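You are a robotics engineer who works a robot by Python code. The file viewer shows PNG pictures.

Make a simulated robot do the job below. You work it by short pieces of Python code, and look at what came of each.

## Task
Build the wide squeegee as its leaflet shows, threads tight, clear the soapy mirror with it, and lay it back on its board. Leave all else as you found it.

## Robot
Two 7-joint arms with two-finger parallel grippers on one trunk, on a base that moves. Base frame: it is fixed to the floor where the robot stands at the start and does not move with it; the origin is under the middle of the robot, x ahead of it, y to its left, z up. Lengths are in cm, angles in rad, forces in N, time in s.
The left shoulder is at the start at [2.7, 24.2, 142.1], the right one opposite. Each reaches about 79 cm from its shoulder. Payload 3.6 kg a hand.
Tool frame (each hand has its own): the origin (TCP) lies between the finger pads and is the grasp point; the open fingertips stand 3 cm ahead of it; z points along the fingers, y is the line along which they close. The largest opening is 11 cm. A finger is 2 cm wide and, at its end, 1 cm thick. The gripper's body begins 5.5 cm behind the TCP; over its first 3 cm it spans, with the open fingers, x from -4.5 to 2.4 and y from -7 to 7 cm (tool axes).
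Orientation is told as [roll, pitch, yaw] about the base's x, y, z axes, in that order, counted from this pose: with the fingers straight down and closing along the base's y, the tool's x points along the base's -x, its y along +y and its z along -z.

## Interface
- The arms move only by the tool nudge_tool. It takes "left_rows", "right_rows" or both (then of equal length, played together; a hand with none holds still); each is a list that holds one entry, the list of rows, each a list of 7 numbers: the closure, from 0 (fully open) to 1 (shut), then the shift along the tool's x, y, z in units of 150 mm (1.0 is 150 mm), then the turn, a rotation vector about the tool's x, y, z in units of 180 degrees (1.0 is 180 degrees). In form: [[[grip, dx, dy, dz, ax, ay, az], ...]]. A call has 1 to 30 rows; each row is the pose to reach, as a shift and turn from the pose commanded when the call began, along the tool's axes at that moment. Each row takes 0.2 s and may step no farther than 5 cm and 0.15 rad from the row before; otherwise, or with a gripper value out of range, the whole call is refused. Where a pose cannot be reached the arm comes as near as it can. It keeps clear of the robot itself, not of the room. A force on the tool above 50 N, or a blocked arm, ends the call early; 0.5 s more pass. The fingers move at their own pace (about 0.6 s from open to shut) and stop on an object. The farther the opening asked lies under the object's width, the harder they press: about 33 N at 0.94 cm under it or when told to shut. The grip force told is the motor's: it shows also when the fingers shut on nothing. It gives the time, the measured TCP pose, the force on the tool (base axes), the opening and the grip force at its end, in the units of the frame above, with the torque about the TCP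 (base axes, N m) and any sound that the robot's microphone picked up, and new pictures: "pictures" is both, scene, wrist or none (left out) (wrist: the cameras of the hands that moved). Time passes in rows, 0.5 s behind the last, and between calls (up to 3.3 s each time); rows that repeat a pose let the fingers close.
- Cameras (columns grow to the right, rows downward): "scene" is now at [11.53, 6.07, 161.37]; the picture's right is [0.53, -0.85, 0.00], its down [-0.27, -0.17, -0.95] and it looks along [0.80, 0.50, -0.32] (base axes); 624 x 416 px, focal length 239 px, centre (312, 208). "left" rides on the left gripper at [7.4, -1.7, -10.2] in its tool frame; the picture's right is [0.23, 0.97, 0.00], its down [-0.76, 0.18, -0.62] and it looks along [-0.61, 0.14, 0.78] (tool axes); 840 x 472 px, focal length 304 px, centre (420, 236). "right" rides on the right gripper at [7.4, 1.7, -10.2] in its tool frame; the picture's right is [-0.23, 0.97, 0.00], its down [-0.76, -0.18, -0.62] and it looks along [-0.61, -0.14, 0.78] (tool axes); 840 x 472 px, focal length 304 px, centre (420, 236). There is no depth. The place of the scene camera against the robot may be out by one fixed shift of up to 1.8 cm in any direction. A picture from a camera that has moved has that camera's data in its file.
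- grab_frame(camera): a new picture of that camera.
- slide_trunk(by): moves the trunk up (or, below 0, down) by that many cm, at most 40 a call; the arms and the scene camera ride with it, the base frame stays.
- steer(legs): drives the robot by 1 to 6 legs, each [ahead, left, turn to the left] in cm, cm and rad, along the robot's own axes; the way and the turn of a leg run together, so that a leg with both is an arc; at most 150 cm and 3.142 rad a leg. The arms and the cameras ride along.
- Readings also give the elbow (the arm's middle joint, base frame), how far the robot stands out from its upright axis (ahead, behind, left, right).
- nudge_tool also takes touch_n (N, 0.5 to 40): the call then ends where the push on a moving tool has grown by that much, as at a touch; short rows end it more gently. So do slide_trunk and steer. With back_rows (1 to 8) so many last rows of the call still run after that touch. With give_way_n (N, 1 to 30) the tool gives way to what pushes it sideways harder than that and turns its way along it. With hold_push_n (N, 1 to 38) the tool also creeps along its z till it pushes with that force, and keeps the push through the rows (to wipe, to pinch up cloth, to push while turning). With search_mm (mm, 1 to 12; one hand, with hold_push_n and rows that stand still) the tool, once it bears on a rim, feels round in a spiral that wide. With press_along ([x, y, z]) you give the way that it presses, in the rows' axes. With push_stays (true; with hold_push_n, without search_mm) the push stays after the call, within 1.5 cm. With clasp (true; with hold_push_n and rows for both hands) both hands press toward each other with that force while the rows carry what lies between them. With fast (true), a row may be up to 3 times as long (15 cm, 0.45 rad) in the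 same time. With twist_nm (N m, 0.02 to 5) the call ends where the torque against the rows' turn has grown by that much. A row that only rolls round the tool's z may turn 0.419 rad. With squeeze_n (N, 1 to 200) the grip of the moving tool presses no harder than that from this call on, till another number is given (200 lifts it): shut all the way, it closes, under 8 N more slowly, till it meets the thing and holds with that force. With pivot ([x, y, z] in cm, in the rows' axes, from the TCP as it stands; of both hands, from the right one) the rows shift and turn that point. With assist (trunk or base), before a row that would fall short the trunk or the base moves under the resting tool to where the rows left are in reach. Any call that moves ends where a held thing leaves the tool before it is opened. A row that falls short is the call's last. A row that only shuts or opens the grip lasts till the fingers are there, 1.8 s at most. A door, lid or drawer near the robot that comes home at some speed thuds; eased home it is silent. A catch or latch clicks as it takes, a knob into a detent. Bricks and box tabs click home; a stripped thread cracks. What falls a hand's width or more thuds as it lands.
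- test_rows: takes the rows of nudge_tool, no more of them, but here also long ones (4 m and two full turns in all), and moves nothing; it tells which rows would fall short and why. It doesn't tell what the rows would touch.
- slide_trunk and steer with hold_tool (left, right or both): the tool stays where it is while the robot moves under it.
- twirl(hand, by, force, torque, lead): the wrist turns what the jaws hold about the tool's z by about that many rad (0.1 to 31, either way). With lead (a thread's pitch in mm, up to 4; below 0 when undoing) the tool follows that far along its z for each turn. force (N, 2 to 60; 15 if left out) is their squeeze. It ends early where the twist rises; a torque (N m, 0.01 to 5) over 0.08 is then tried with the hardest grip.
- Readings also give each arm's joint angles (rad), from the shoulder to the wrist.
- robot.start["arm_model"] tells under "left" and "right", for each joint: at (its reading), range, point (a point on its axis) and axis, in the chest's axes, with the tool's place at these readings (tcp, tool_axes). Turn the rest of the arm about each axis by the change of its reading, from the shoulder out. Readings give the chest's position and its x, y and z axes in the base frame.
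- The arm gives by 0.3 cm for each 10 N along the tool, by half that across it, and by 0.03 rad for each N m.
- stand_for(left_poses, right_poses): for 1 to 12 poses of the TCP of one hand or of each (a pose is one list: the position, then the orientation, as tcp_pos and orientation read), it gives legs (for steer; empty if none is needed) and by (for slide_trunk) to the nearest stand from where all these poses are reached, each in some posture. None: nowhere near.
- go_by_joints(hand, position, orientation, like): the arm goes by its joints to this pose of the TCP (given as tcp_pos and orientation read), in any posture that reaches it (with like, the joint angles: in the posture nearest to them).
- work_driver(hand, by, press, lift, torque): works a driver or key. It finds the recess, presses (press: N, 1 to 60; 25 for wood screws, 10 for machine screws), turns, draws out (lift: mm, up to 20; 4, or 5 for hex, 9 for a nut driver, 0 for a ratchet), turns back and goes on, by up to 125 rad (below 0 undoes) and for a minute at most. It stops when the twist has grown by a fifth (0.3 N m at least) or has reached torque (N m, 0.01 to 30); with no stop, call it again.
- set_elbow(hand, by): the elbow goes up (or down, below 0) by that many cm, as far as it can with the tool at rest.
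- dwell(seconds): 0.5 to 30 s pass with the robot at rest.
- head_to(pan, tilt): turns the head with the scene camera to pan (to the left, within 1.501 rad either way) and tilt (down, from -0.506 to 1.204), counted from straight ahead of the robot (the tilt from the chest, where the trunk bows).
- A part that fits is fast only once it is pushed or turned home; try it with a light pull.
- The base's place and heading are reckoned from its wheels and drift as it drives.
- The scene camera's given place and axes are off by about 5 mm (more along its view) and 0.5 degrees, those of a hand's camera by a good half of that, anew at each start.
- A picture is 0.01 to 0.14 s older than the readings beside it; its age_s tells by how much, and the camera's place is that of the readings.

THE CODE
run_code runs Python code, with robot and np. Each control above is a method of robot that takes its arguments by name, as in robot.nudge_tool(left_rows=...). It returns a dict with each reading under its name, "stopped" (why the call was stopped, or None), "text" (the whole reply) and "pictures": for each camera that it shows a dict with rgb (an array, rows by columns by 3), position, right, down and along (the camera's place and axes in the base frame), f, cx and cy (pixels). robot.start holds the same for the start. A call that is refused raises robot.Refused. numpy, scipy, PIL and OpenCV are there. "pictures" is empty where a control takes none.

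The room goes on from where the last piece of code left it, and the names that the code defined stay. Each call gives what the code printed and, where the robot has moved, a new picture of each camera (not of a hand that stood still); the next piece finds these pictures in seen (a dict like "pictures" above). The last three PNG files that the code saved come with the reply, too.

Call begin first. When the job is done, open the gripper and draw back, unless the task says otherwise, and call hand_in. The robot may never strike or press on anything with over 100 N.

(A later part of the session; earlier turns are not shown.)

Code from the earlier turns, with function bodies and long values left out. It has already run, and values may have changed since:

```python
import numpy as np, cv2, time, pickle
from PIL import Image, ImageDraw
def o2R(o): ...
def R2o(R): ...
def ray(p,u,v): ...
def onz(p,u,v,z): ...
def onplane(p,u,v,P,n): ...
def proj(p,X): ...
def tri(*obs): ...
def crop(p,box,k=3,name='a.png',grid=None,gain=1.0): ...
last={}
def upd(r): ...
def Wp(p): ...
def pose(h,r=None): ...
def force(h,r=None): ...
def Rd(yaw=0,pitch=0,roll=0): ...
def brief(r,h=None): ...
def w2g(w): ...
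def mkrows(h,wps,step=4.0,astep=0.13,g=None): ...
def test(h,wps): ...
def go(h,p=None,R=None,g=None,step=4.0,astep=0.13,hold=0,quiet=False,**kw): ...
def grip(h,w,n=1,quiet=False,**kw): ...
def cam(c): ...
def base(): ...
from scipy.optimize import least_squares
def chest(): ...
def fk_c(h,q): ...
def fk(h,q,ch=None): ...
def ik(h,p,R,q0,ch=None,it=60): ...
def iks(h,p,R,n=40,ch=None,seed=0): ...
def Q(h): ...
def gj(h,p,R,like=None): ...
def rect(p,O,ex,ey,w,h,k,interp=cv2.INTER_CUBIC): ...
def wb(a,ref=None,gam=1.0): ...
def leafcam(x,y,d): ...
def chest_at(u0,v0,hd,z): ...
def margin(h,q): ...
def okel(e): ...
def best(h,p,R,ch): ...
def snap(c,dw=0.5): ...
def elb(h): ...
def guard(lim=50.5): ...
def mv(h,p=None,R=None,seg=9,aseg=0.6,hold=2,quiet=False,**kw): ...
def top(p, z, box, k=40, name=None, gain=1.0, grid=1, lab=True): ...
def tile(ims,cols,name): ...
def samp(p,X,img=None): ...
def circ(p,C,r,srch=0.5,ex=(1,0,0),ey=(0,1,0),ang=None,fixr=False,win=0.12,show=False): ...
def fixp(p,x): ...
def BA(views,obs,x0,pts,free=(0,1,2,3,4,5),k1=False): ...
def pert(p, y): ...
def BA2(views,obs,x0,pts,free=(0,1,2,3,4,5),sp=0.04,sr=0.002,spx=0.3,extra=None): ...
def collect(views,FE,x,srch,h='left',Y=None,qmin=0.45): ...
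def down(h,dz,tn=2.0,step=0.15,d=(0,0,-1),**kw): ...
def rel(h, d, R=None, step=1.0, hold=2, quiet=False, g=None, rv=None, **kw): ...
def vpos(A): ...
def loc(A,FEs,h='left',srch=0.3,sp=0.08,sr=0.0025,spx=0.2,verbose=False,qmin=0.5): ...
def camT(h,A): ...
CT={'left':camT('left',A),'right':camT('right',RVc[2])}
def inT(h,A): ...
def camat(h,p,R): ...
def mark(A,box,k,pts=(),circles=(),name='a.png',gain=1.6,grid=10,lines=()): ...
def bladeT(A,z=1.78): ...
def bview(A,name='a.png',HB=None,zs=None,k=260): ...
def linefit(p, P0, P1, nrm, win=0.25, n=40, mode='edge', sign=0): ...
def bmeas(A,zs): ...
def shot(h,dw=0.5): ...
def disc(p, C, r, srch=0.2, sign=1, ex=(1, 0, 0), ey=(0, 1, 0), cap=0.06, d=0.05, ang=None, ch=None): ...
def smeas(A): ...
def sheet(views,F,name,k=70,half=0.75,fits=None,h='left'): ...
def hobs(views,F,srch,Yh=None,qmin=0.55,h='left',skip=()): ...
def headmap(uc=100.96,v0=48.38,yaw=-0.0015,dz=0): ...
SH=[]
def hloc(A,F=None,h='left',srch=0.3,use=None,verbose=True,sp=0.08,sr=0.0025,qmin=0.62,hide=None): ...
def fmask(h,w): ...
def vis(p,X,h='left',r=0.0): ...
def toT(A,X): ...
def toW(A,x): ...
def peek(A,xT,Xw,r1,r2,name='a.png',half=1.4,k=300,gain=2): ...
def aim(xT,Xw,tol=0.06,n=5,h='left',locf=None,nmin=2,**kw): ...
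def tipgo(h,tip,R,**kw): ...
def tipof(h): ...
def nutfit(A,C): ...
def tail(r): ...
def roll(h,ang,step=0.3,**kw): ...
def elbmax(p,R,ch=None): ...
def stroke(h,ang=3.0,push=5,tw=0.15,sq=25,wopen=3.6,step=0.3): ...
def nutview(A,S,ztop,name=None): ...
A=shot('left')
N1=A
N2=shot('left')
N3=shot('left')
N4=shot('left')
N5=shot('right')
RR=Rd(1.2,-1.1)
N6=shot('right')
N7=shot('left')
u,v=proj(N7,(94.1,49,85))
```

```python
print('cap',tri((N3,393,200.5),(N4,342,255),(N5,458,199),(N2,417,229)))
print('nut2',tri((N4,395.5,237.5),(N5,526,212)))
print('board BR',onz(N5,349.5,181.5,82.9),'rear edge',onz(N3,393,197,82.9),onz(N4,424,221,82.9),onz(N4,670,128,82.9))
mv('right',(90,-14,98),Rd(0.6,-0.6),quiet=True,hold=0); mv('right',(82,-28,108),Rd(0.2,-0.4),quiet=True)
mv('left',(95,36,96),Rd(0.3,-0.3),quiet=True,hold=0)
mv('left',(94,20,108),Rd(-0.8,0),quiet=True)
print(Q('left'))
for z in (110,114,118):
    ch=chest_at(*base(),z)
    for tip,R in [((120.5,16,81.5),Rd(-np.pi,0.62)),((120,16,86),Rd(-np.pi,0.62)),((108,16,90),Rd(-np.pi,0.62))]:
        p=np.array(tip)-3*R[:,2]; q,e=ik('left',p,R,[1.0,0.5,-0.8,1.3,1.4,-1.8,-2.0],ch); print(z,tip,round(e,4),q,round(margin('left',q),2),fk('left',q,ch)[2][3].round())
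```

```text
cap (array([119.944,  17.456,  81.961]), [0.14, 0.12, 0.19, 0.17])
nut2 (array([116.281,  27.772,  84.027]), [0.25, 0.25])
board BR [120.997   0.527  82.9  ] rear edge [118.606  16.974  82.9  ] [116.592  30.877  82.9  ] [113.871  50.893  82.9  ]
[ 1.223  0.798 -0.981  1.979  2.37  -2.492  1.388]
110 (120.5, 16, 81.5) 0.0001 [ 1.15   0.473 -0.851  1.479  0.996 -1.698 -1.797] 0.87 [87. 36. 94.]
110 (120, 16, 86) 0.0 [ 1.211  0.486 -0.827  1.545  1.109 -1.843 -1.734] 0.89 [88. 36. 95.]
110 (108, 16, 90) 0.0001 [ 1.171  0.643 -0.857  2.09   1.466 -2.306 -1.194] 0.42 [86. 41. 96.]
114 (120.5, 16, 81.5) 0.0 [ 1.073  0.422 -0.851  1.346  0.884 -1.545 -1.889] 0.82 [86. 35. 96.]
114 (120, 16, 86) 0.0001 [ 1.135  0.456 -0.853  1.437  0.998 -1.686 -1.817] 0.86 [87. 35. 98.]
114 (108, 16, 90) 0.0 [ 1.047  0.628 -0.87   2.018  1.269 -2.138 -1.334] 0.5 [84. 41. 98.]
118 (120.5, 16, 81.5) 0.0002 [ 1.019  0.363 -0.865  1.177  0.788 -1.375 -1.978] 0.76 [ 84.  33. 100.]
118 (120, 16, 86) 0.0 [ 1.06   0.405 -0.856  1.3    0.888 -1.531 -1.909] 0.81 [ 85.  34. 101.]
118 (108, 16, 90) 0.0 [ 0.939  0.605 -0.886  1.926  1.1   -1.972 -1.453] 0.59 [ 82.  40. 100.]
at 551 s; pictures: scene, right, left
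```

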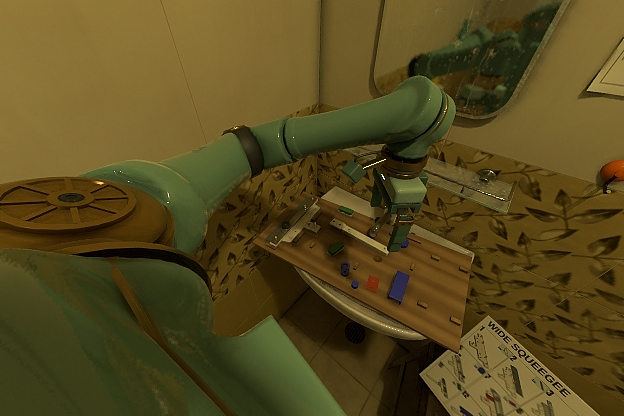

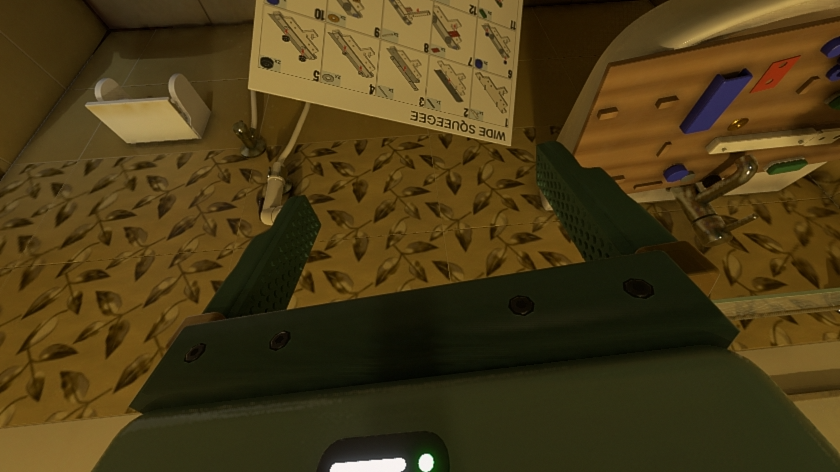

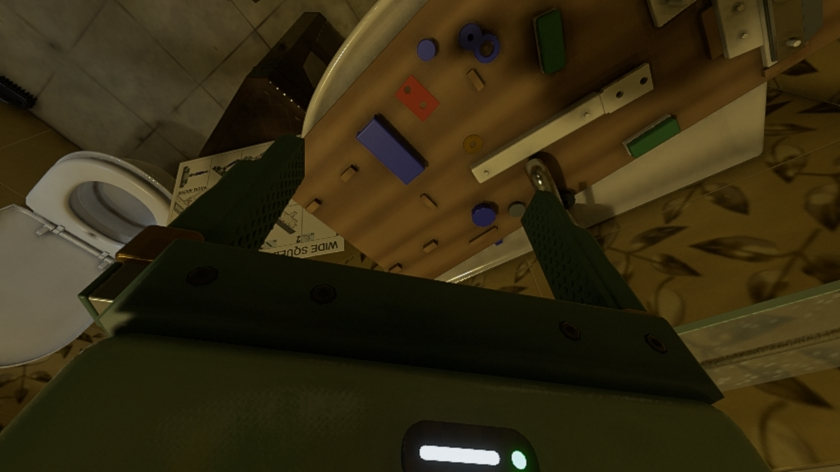

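```python
r=upd(robot.slide_trunk(by=-10)); brief(r)
mv('left',(97,16,96),Rd(-2.0,0.0),quiet=True,hold=0)
RC=Rd(-np.pi+0.2,0.55)
mv('left',(101,14,92),RC); print(Q('left'))
grip('left',4.0,quiet=True)
mv('left',(106,15,88.5),RC,quiet=True)
r=mv('left',(113,16,88.2),RC,step=1.0,touch_n=5,seg=20)
A=shot('left'); C1=A; crop(A,(250,0,650,280),3.5,'a.png',10,1.8)
```

```text
t=552.9 stop=None
  left: p=[93.76 20.   98.36] o=[ 0.002 -0.001 -0.806] F=[ 0.3 -0.6 -1.3] M=[0.03 0.03 0.02] w=10.93 ff=0.0 el=[ 84.  47. 115.]
  right: p=[ 82.38 -27.99  97.97] o=[-0.001 -0.402  0.199] F=[0.4 1.3 0.2] M=[-0.01 -0.02  0.01] w=11.02 ff=0.0 el=[ 57. -52. 111.]
t=559.5 stop=None
  left: p=[100.89  13.96  92.04] o=[-0.008  0.545 -2.941] F=[ 0.7 -0.3 -0.6] M=[0.   0.03 0.01] w=10.93 ff=0.1 el=[ 86.  40. 106.]
[ 1.288  0.67  -1.311  2.07   1.459 -2.183 -0.78 ]
t=565.0 stop=None
  left: p=[112.91  15.95  88.32] o=[ 0.004  0.554 -2.943] F=[-0.6  0.2  0.4] M=[-0.03 -0.02  0.02] w=3.99 ff=0.1 el=[ 87.  38. 104.]
at 566 s; pictures: scene, right, left, a.png
```

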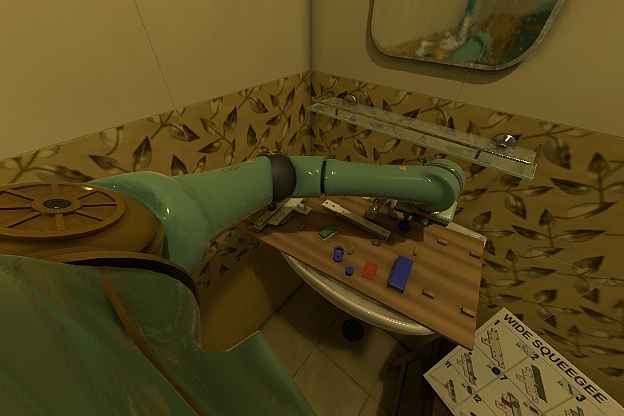

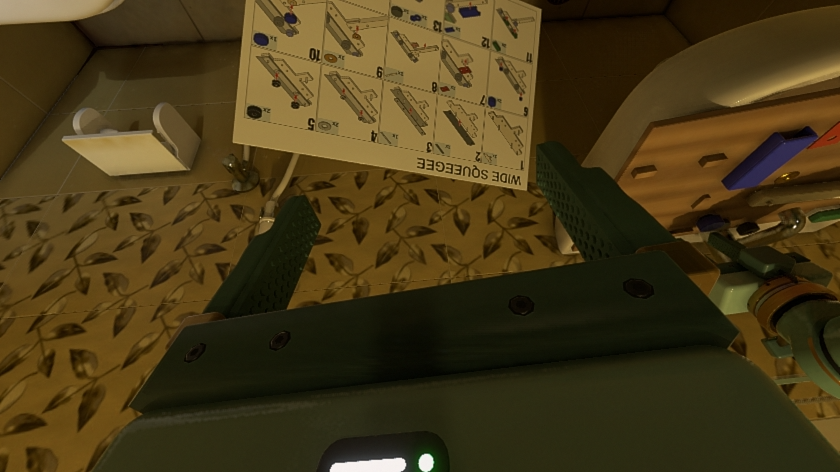

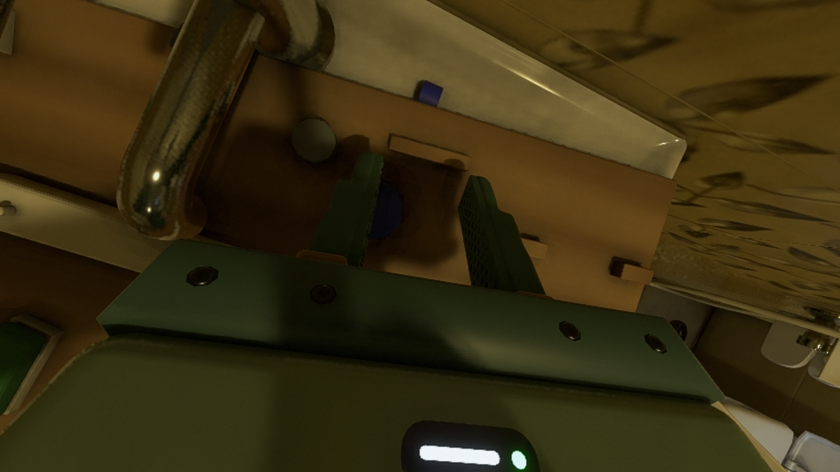

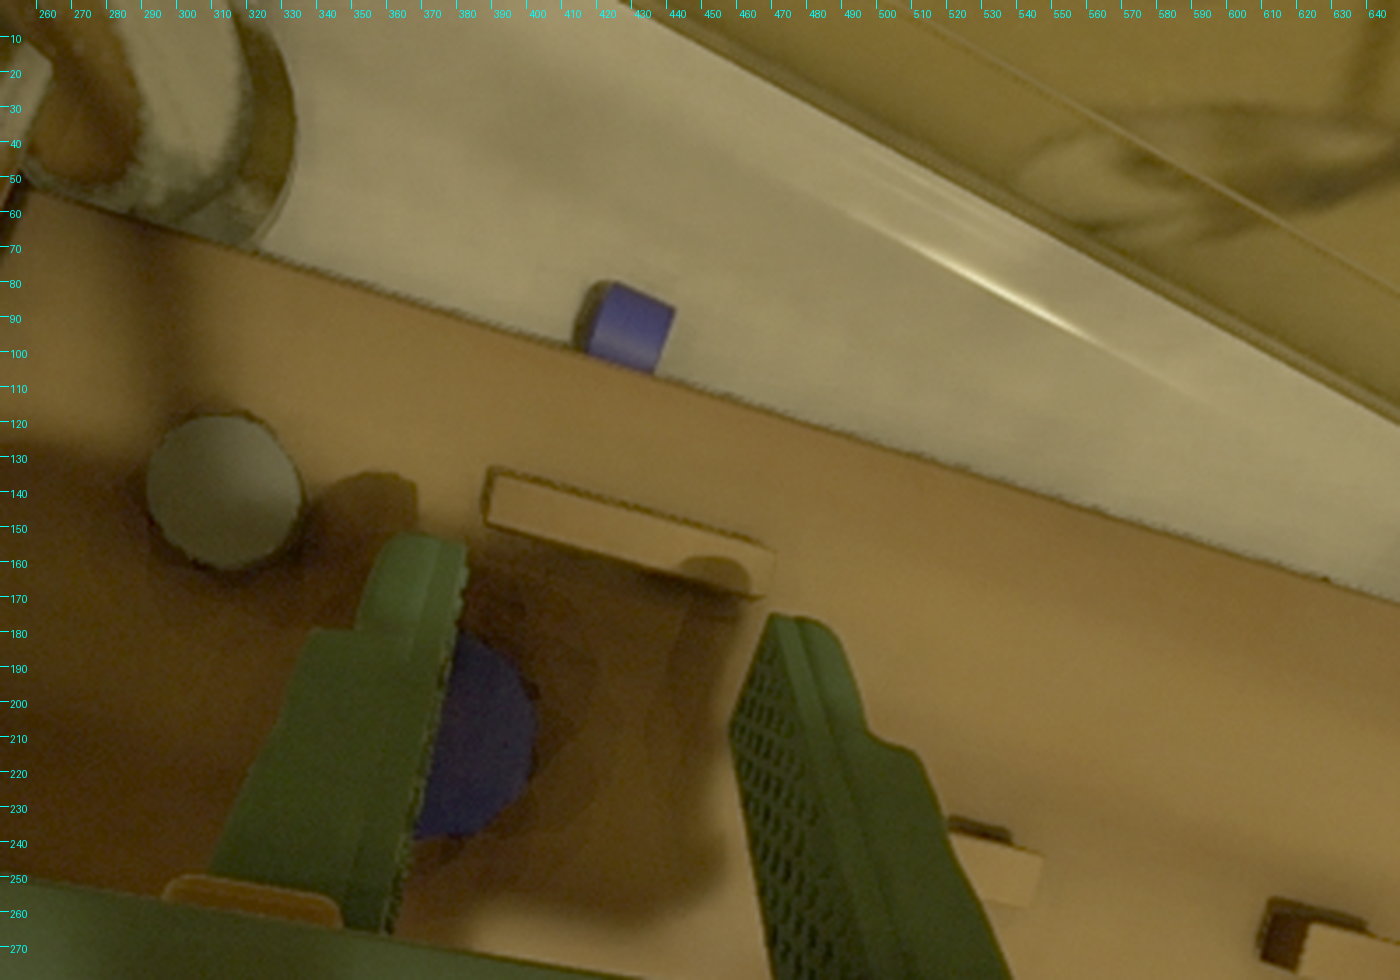

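```python
r=mv('left',(117.3,16.8,88.0),RC,step=0.7,touch_n=4,seg=20)
A=shot('left'); C2=A; crop(A,(330,80,530,240),6,'a.png',10,1.8)
print(A['position'])
```

```text
t=567.9 stop=None
  left: p=[117.42  16.92  87.92] o=[-0.008  0.55  -2.948] F=[-0.1 -0.4 -0.5] M=[-0.02 -0.02  0.01] w=3.99 ff=0.0 el=[ 88.  36. 105.]
[117.499  18.73  100.358]
at 568 s; pictures: scene, left, a.png
```

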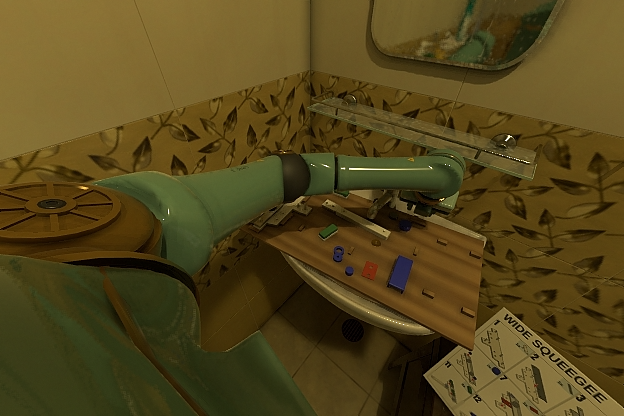

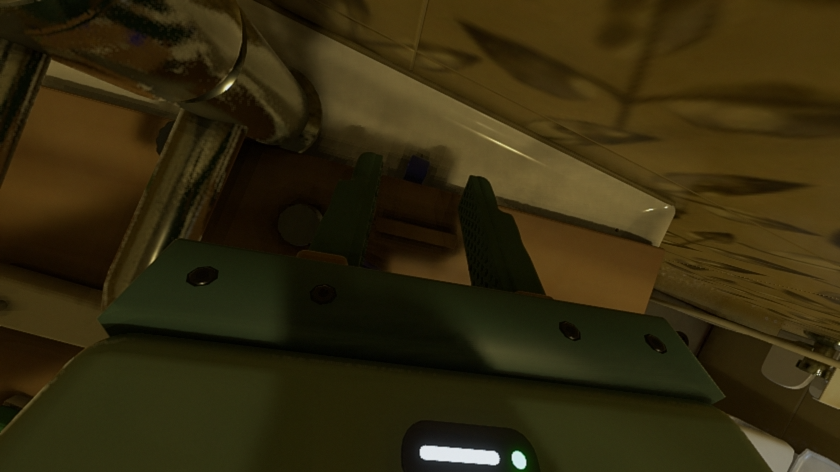

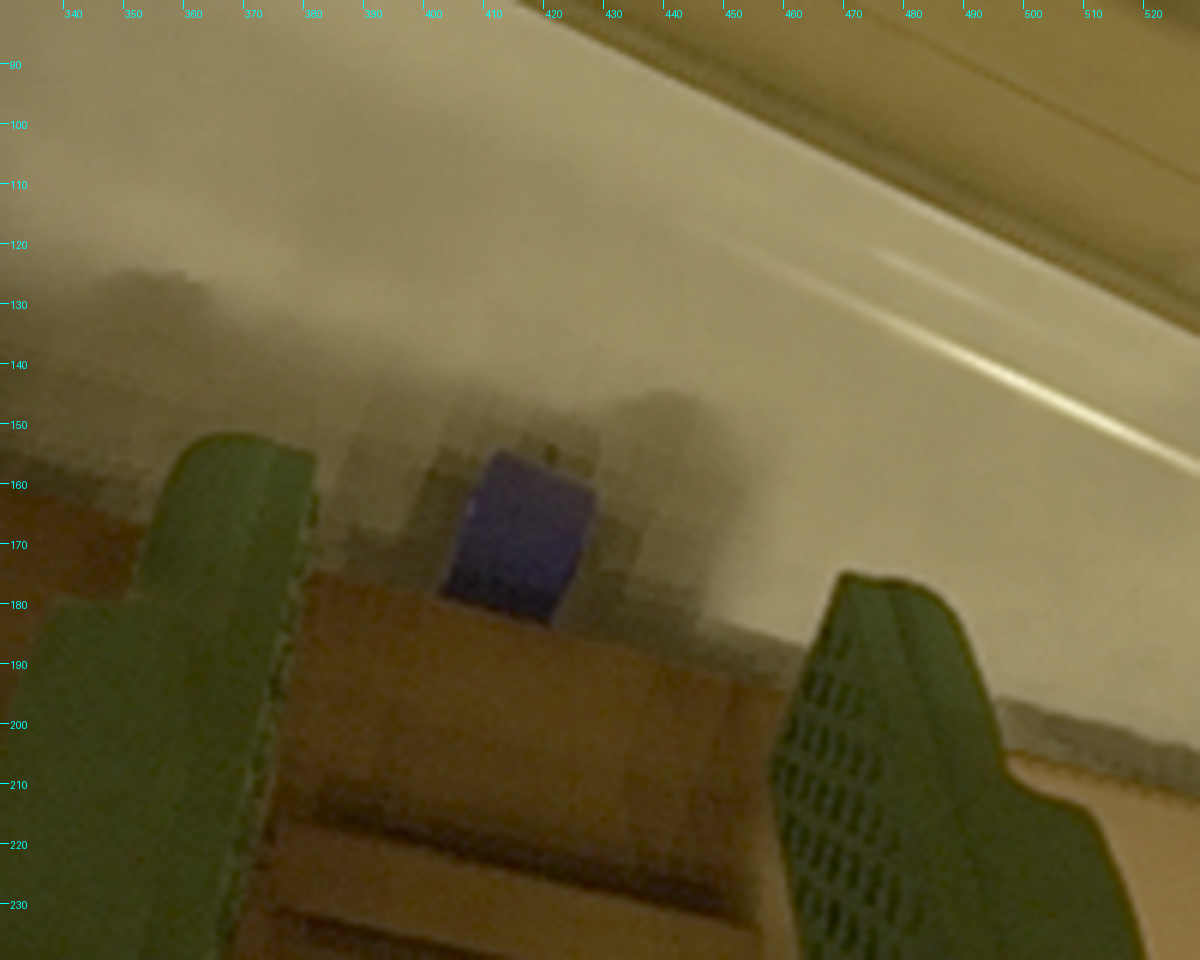

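```python
print(tri((C1,425,80.5),(C2,412.5,155)),tri((C1,443,88.5),(C2,429,161.5)))
print('edge',onz(C2,403,179.5,82.9),onz(C2,421,183.5,82.9),onz(C2,460,194,82.9),onz(C2,383,175,82.9))
# centre from tangent rays in the u-z plane
rays=[(C1,434,84.5),(C2,420.7,158.2),(N3,393,202),(N4,343,256.3),(N5,458,200)]
def f(c):
    out=[]
    for p,u,v in rays:
        o,d=ray(p,u,v); ax=np.array([-np.sin(0.1),np.cos(0.1),0]); n=np.cross(ax,d); n/=np.linalg.norm(n); 
        if n[2]+n[0]<0: n=-n
        out.append((o-np.array([c[0],17.45,c[1]]))@n-0.9)
    return out
s_=least_squares(f,[119.3,81.2]); print(s_.x,np.round(s_.fun,2))
for z in (s_.x[1],): print([onz(C2,u,v,z+0.3) for u,v in[(412.5,155),(429,161.5),(403,179),(421,183)]])
print(tipof('left'))
```

```text
(array([120.361,  18.079,  81.848]), [0.01, 0.01]) (array([120.429,  16.967,  81.769]), [0.04, 0.04])
edge [118.737  18.088  82.9  ] [118.931  17.059  82.9  ] [119.268  14.723  82.9  ] [118.527  19.214  82.9  ]
[119.598  81.304] [ 0.03 -0.03  0.08 -0.   -0.08]
[array([120.4  ,  18.066,  81.604]), array([120.447,  16.994,  81.604]), array([118.856,  18.052,  81.604]), array([119.066,  16.946,  81.604])]
[118.944  17.248  85.343]
at 568 s; pictures: none, as the robot has not moved
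```

```python
RC=Rd(-np.pi+0.13,0.52); az=np.array([np.cos(0.13),np.sin(0.13),0])
edge=np.array([118.85,17.45,82.9]); tipT=edge+az*2.13+np.array([0,0,-1.44]); print(tipT)
grip('left',2.6,quiet=True)
tipgo('left',tipT-RC[:,2]*3.2,RC,step=0.5,touch_n=3)
A=shot('left'); cc=np.array([119.6,17.52,81.3]); print('cap in tool',toT(A,cc),'edge in tool',toT(A,edge))
ex=np.array([np.cos(.1),np.sin(.1),0]); ey=np.array([-np.sin(.1),np.cos(.1),0])
mark(A,(350,110,500,240),7,circles=[(cc+ey*0.55,0.9,'red',ex,np.array([0,0,1.])),(cc-ey*0.55,0.9,'red',ex,np.array([0,0,1.]))],lines=[([edge-3*np.array([-0.15,0.989,0]),edge+3*np.array([-0.15,0.989,0])],'cyan')],gain=2.2)
```

```text
[120.962  17.726  81.46 ]
t=570.2 stop=None
  left: p=[117.95  17.47  86.91] o=[ 0.007  0.522 -3.001] F=[ 0.7 -0.4 -0.1] M=[-0.01  0.01 -0.02] w=2.6 ff=0.1 el=[ 87.  36. 105.]
cap in tool [-1.382  0.148  5.689] edge in tool [-1.237  0.125  3.927]
at 571 s; pictures: scene, left, a.png
```

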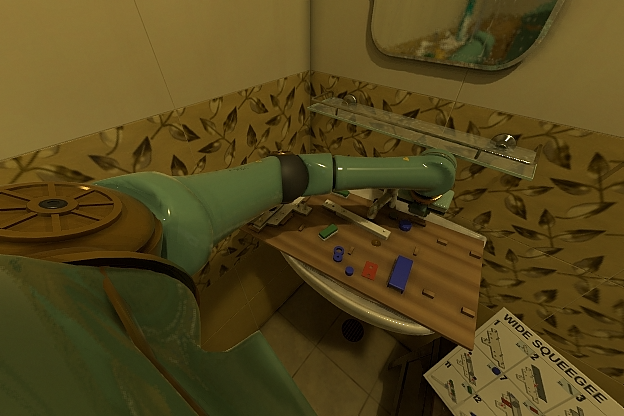

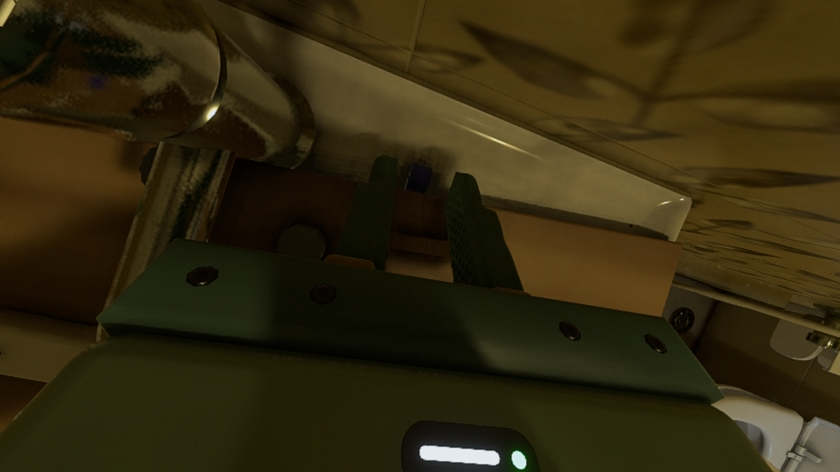

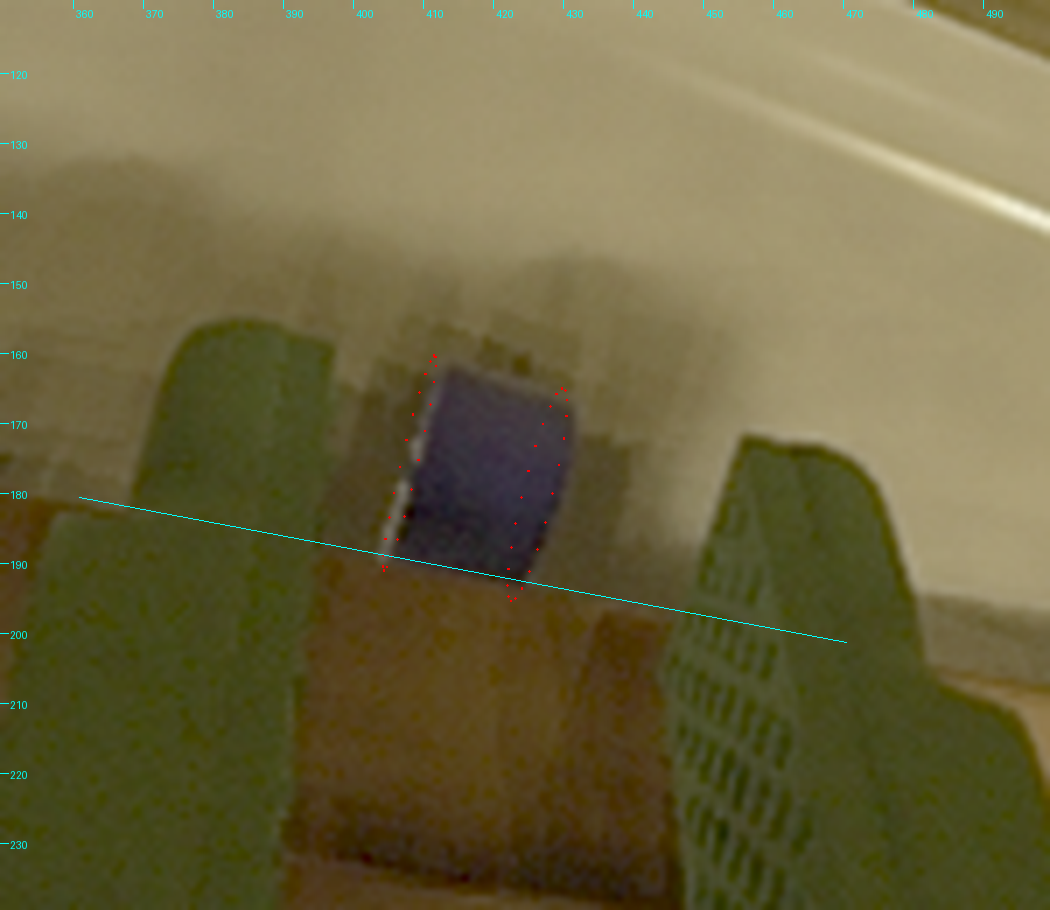

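```python
R=pose('left')[1]
rel('left',R@np.array([-0.13,0.14,0]),quiet=True)
r=down('left',3.2,3.0,0.15,d=R[:,2])
A=shot('left'); print('cap in tool',toT(A,cc),'edge',toT(A,edge)); im1=crop(A,(350,110,500,260),5,None,10,2.4)
if toT(A,cc)[2]<3.0:
    grip('left',0,squeeze_n=15)
    A=shot('left'); im2=crop(A,(350,110,500,260),5,None,10,2.4); tile([im1,im2],2,'a.png')
else: im1.save('a.png')
```

```text
t=575.5 stop=stopped in row 18 (left hand): the force on the tool changed by as much as was asked; the commanded pose now lies on the row's line, as far along as the tool got
  left: p=[119.    17.2   84.95] o=[ 0.007  0.522 -3.001] F=[ 0.4 -0.   0.2] M=[0.   0.   0.01] w=2.6 ff=0.2 el=[ 88.  35. 104.]
cap in tool [-1.214 -0.28   3.499] edge [-1.066 -0.296  1.737]
at 576 s; pictures: scene, left, a.png
```

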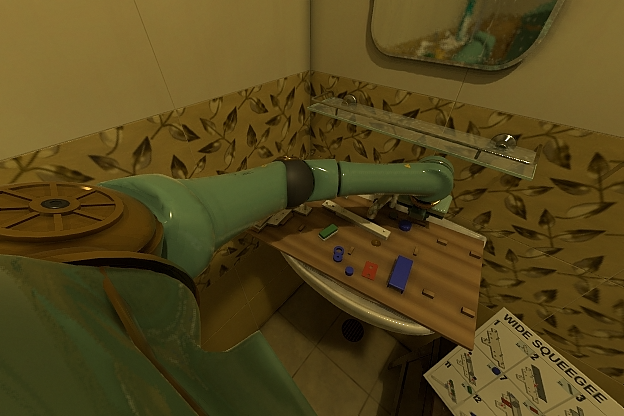

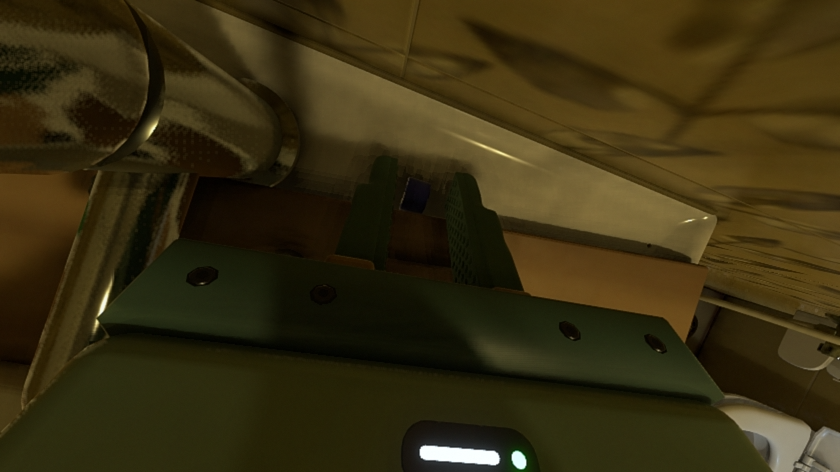

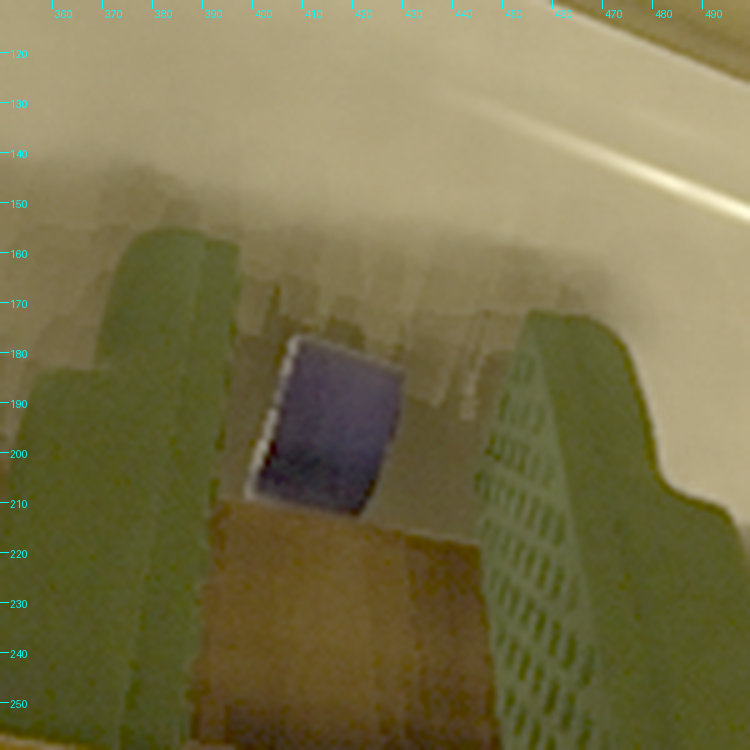

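```python
R=pose('left')[1]
rel('left',R@np.array([0.1,-0.25,0]),quiet=True)
r=down('left',1.15,3.0,0.1,d=R[:,2])
A=shot('left'); brief(last,'left'); print('cap in tool',toT(A,cc),'edge',toT(A,edge)); im1=crop(A,(350,110,500,260),5,None,10,2.4)
if toT(A,cc)[2]<2.9:
    grip('left',0,squeeze_n=15)
    A=shot('left'); im2=crop(A,(350,110,500,260),5,None,10,2.4); tile([im1,im2],2,'a.png')
else: im1.save('a.png')
```

```text
t=579.3 stop=None
  left: p=[119.59  17.65  83.93] o=[ 0.011  0.521 -3.001] F=[-0.7 -0.3 -0.2] M=[-0.01 -0.01  0.02] w=2.63 ff=0.1 el=[ 87.  34. 104.]
t=579.8 stop=None
  left: p=[119.57  17.66  83.93] o=[ 0.009  0.521 -3.001] F=[ 0.4  0.8 -0.9] M=[-0.02  0.02 -0.03] w=2.63 ff=0.0 el=[ 87.  34. 104.]
cap in tool [-1.304  0.124  2.285] edge [-1.16   0.105  0.523]
t=581.0 stop=None
  left: p=[119.56  17.69  83.93] o=[ 0.009  0.519 -3.001] F=[-0.9  0.   1.1] M=[0.02 0.07 0.  ] w=1.14 ff=13.3 el=[ 87.  34. 104.]
at 582 s; pictures: scene, left, a.png
```

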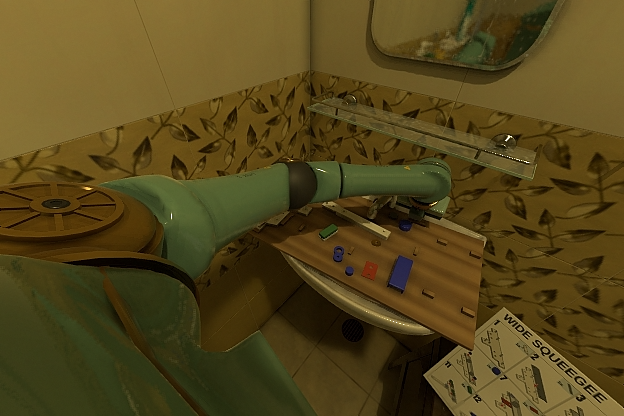

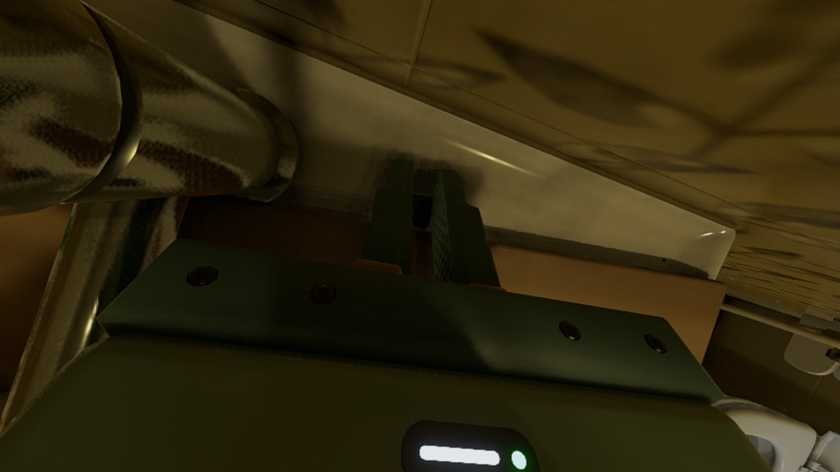

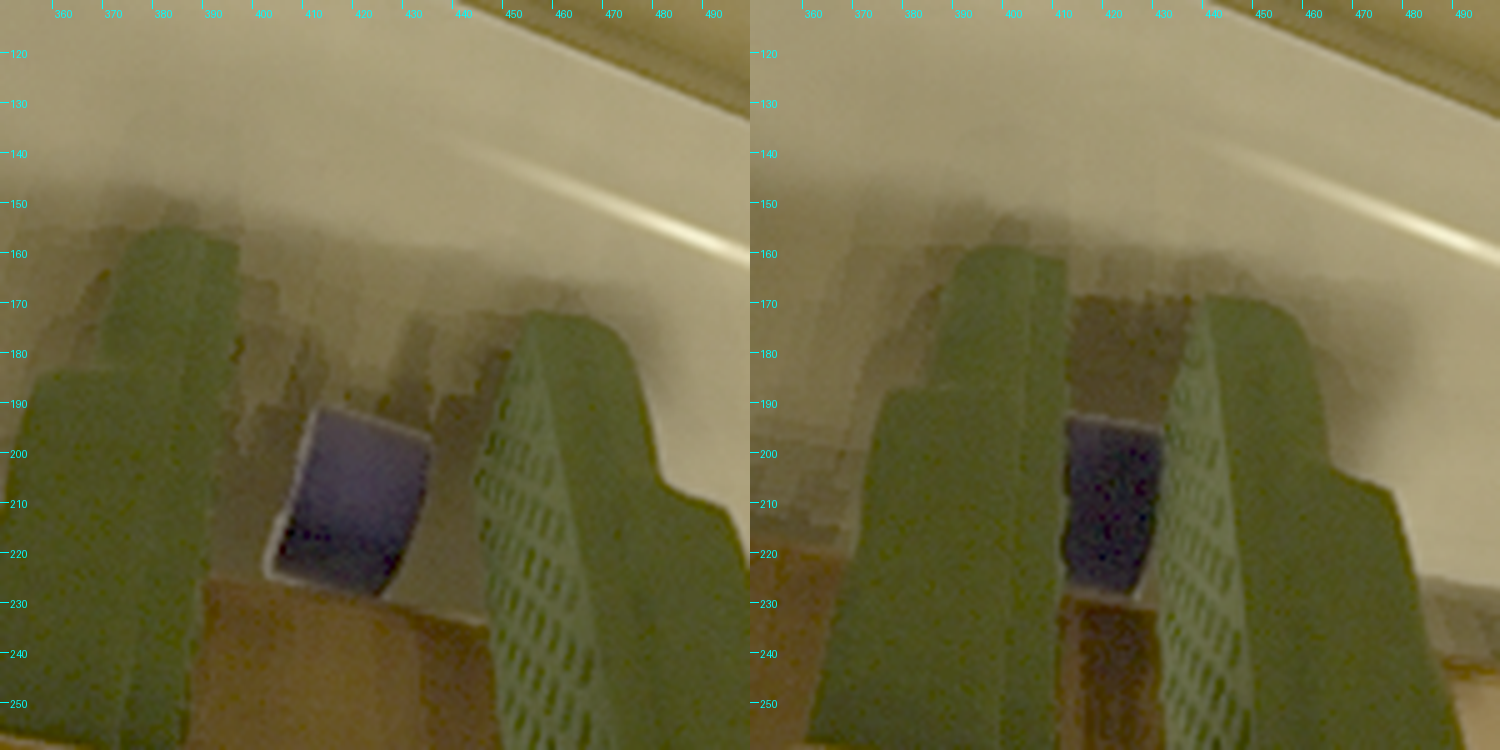

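```python
capT=np.array([-1.33,0.06,2.3]); wps=[]
for du,dz,pt in [(0.3,0.15,0.53),(0.5,0.6,0.57),(0.55,1.2,0.63),(0.5,2.0,0.69),(0.3,3.0,0.72),(-1,4.5,0.70)]:
    R=Rd(-np.pi+0.135,pt); c=cc+az*du+[0,0,dz]; p=c-R@capT; wc=p-19*R[:,2]; e=R.T@(edge-p); cp=p+R@CT['left']['position']
    print(du,dz,'edge in tool',e.round(2),'cap-edge',round(np.hypot((c-edge)@az,max(0,82.0-c[2],c[2]-82.9)),2),'wrist-shelf',round(np.hypot(112.8-wc[0],105.6-wc[2]),1),'low corner',(p+R@[-4.5,0,-5.5]).round(1),'cam',cp.round(1),'tip',(p+R@[1,0,3]).round(1))
    wps.append((p,R))
rows=mkrows('left',wps,step=0.3,astep=0.03); print(len(rows))
r=upd(robot.nudge_tool(left_rows=[rows],touch_n=4)); brief(r,'left')
A=shot('left'); crop(A,(350,110,500,260),5,'a.png',10,2.4)
```

```text
0.3 0.15 edge in tool [-1.51  0.03  0.52] cap-edge 1.19 wrist-shelf 5.7 low corner [113.3  16.7  86.6] cam [120.4  19.5  96.4] tip [122.2  17.9  82. ]
0.5 0.6 edge in tool [-1.84  0.03  0.78] cap-edge 1.26 wrist-shelf 5.9 low corner [113.3  16.7  86.8] cam [120.   19.4  96.9] tip [122.4  18.   82.6]
0.55 1.2 edge in tool [-2.15  0.03  1.21] cap-edge 1.3 wrist-shelf 6.5 low corner [113.   16.7  86.9] cam [119.2  19.3  97.5] tip [122.4  18.   83.3]
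0.5 2.0 edge in tool [-2.55  0.03  1.81] cap-edge 1.32 wrist-shelf 7.2 low corner [112.7  16.6  87.3] cam [118.3  19.2  98.2] tip [122.3  17.9  84.2]
0.3 3.0 edge in tool [-3.04  0.03  2.66] cap-edge 1.75 wrist-shelf 7.3 low corner [112.4  16.6  88.1] cam [117.6  19.1  99.2] tip [122.1  17.9  85.3]
-1 4.5 edge in tool [-3.01  0.03  4.68] cap-edge 2.91 wrist-shelf 7.3 low corner [111.2  16.4  89.7] cam [116.6  18.9 100.7] tip [120.8  17.8  86.8]
20
t=586.0 stop=None
  left: p=[118.1   17.31  88.41] o=[-0.002  0.703 -3.011] F=[ 0.6 -0.1 -0.1] M=[-0.    0.02  0.04] w=1.14 ff=13.0 el=[ 87.  37. 104.]
at 587 s; pictures: scene, left, a.png
```

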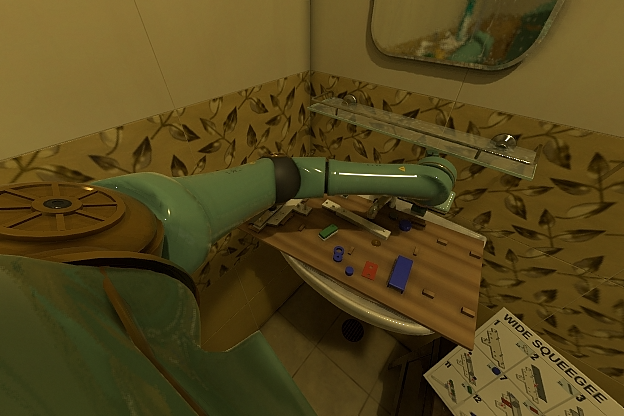

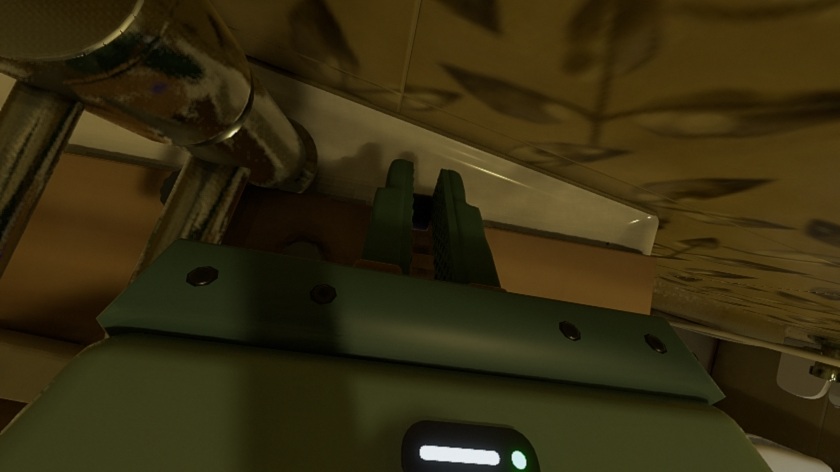

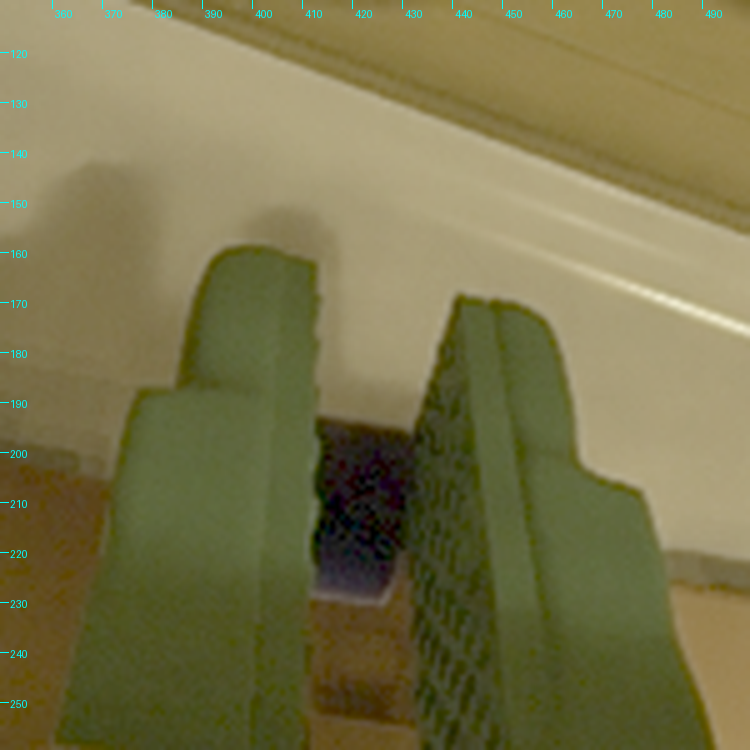

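```python
import inspect
A=shot('left'); Image.fromarray(A['rgb']).save('a.png')
S=cam('scene'); crop(S,(0,0,624,416),2,'b.png')
brief(last); print(Q('left'), chest()[0], base())
```

```text
t=587.0 stop=None
  left: p=[118.1   17.29  88.36] o=[-0.004  0.703 -3.012] F=[0.1 0.6 0.3] M=[ 0.01  0.01 -0.02] w=1.14 ff=13.1 el=[ 87.  37. 104.]
  right: p=[ 82.37 -28.05  97.92] o=[-0.001 -0.401  0.199] F=[-0.1 -0.4  0.6] M=[-0.01  0.04  0.05] w=11.02 ff=0.0 el=[ 57. -52. 111.]
[ 1.26   0.564 -1.232  1.421  0.958 -1.496 -1.532] [ 54.073   3.294 116.41 ] [47.94   4.693 -0.15 ]
at 587 s; pictures: scene, a.png, b.png
```

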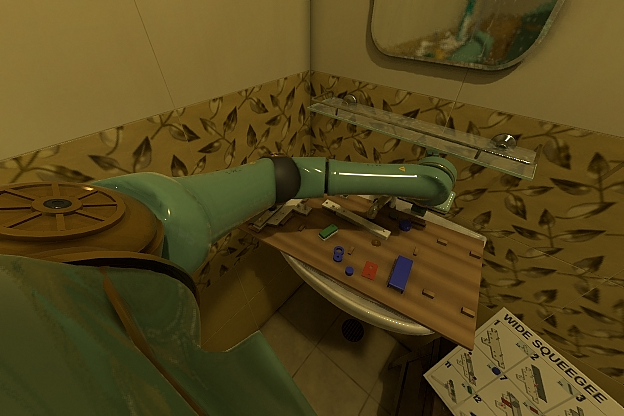

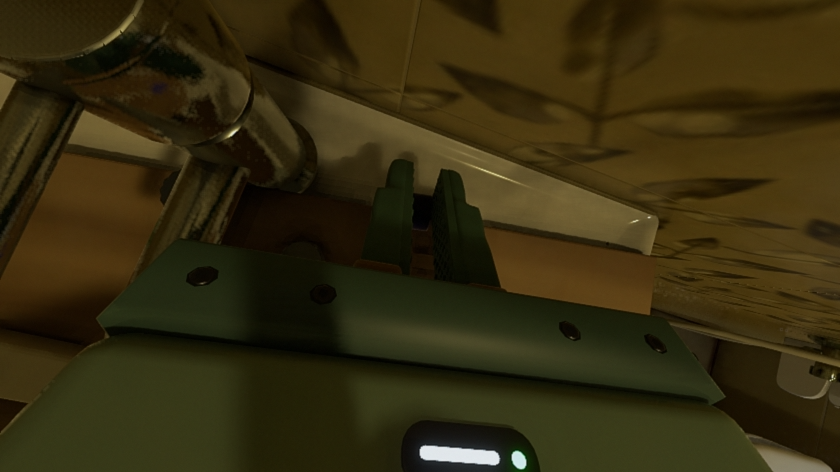

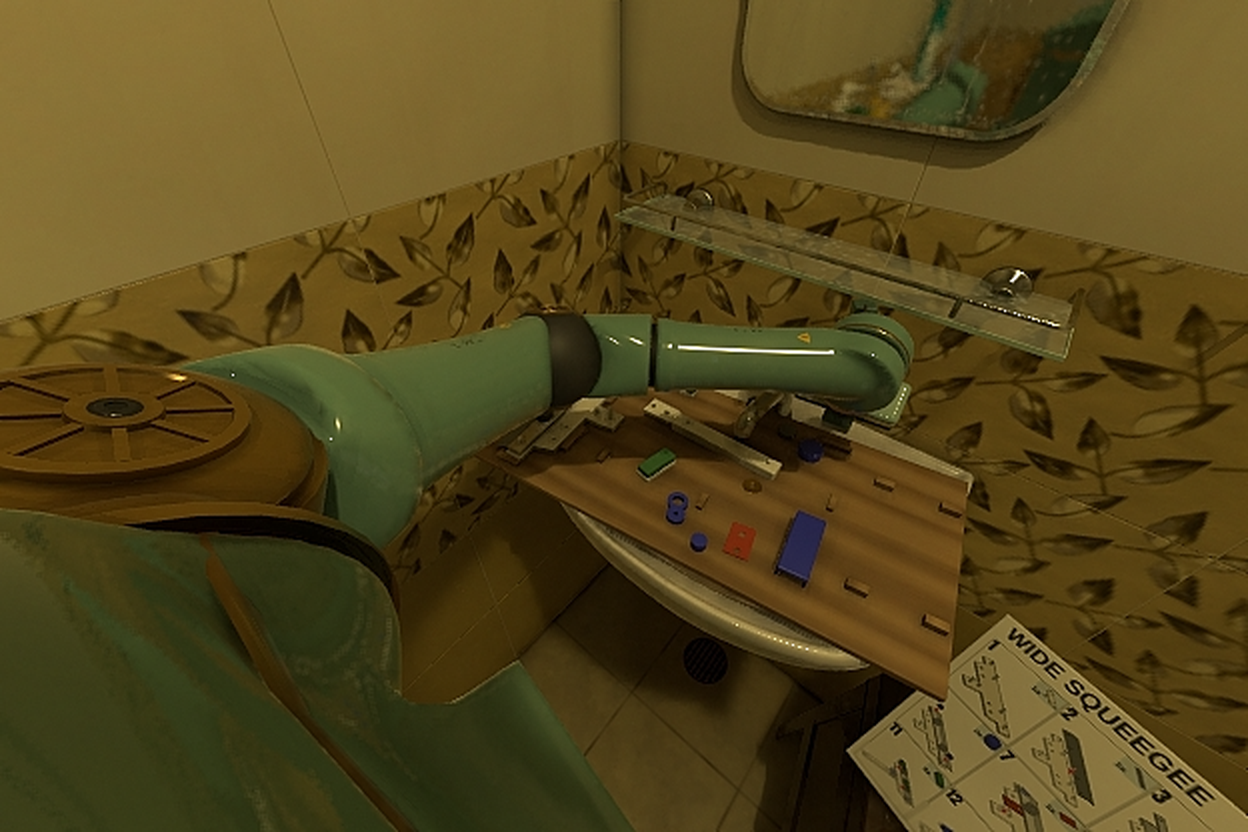

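```python
p,R=pose('left')
r=rel('left',(-4,-1.0,0.15),step=1.0,touch_n=6)
if not r['stopped']:
    r=rel('left',(-10,-1.5,0.5),step=1.5,touch_n=6)
print(Q('left'))
A=shot('left'); Image.fromarray(A['rgb']).save('a.png')
```

```text
t=589.2 stop=None
  left: p=[114.21  16.25  88.57] o=[-0.004  0.703 -3.012] F=[-1.1 -1.   0.1] M=[ 0.02 -0.03  0.  ] w=1.14 ff=13.4 el=[ 86.  39. 103.]
t=593.9 stop=None
  left: p=[104.14  14.88  89.2 ] o=[-0.004  0.701 -3.012] F=[-0.2 -0.2  0.4] M=[-0.01 -0.01 -0.01] w=1.14 ff=13.3 el=[ 84.  41. 102.]
[ 1.122  0.684 -1.253  2.012  1.054 -1.977 -1.038]
at 594 s; pictures: scene, left, a.png
```

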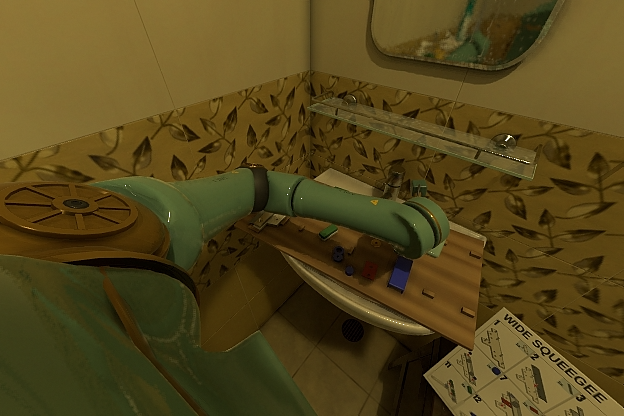

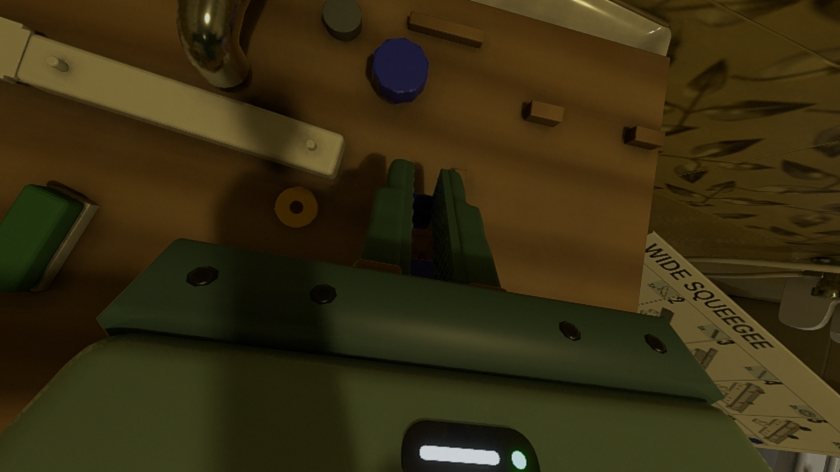

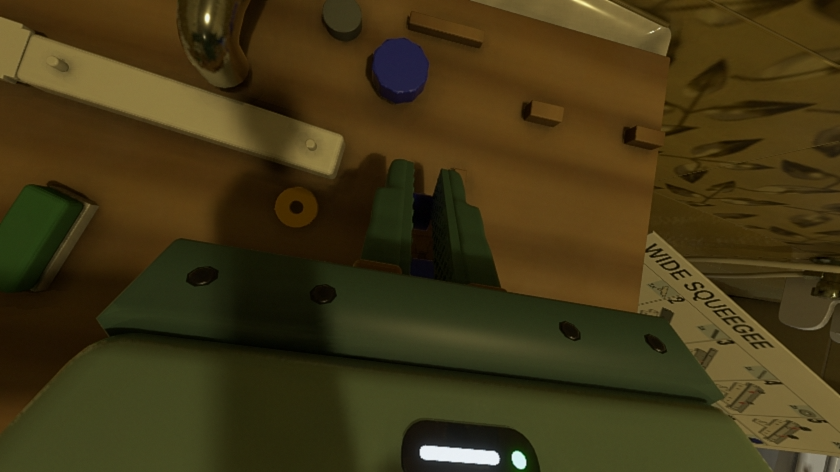

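```python
print([onz(A,*uv,83.8).round(1) for uv in [(546,112),(642,137)]])
S=cam('scene'); print([onz(S,*uv,83.6).round(1) for uv in [(429,294),(468,312),(442,242),(475,254)]], [onz(S,*uv,82.9).round(1) for uv in [(474,348),(484,246)]])
r=mv('left',(101,20,95),pose('left')[1])
print(Q('left'),Q('right'))
test('right',[((90,-10,98),Rd(0.145,-0.2)),((94,-1,92),Rd(0.145,-0.1)),((94,-1,86.2),Rd(0.145,0)),((89,-2,86.2),Rd(0,0))])
```

```text
[array([113.5,   8.8,  83.8]), array([114.4,   2. ,  83.8])]
[array([98.8,  6.1, 83.6]), array([100. ,  -1.2,  83.6]), array([114.7,   8.6,  83.6]), array([116. ,   1.3,  83.6])] [array([94.2, -4. , 82.9]), array([120.9,   0.1,  82.9])]
t=595.5 stop=None
  left: p=[100.94  19.98  94.96] o=[-0.002  0.703 -3.012] F=[-0.1 -0.5 -0.2] M=[ 0.01  0.01 -0.01] w=1.14 ff=13.5 el=[ 82.  46. 105.]
[ 1.171  0.881 -1.169  2.258  1.267 -2.101 -0.976] [ 1.08   1.323 -0.892  2.513  1.751 -1.712  1.306]
every row is in reach
at 595 s; pictures: scene, left
```

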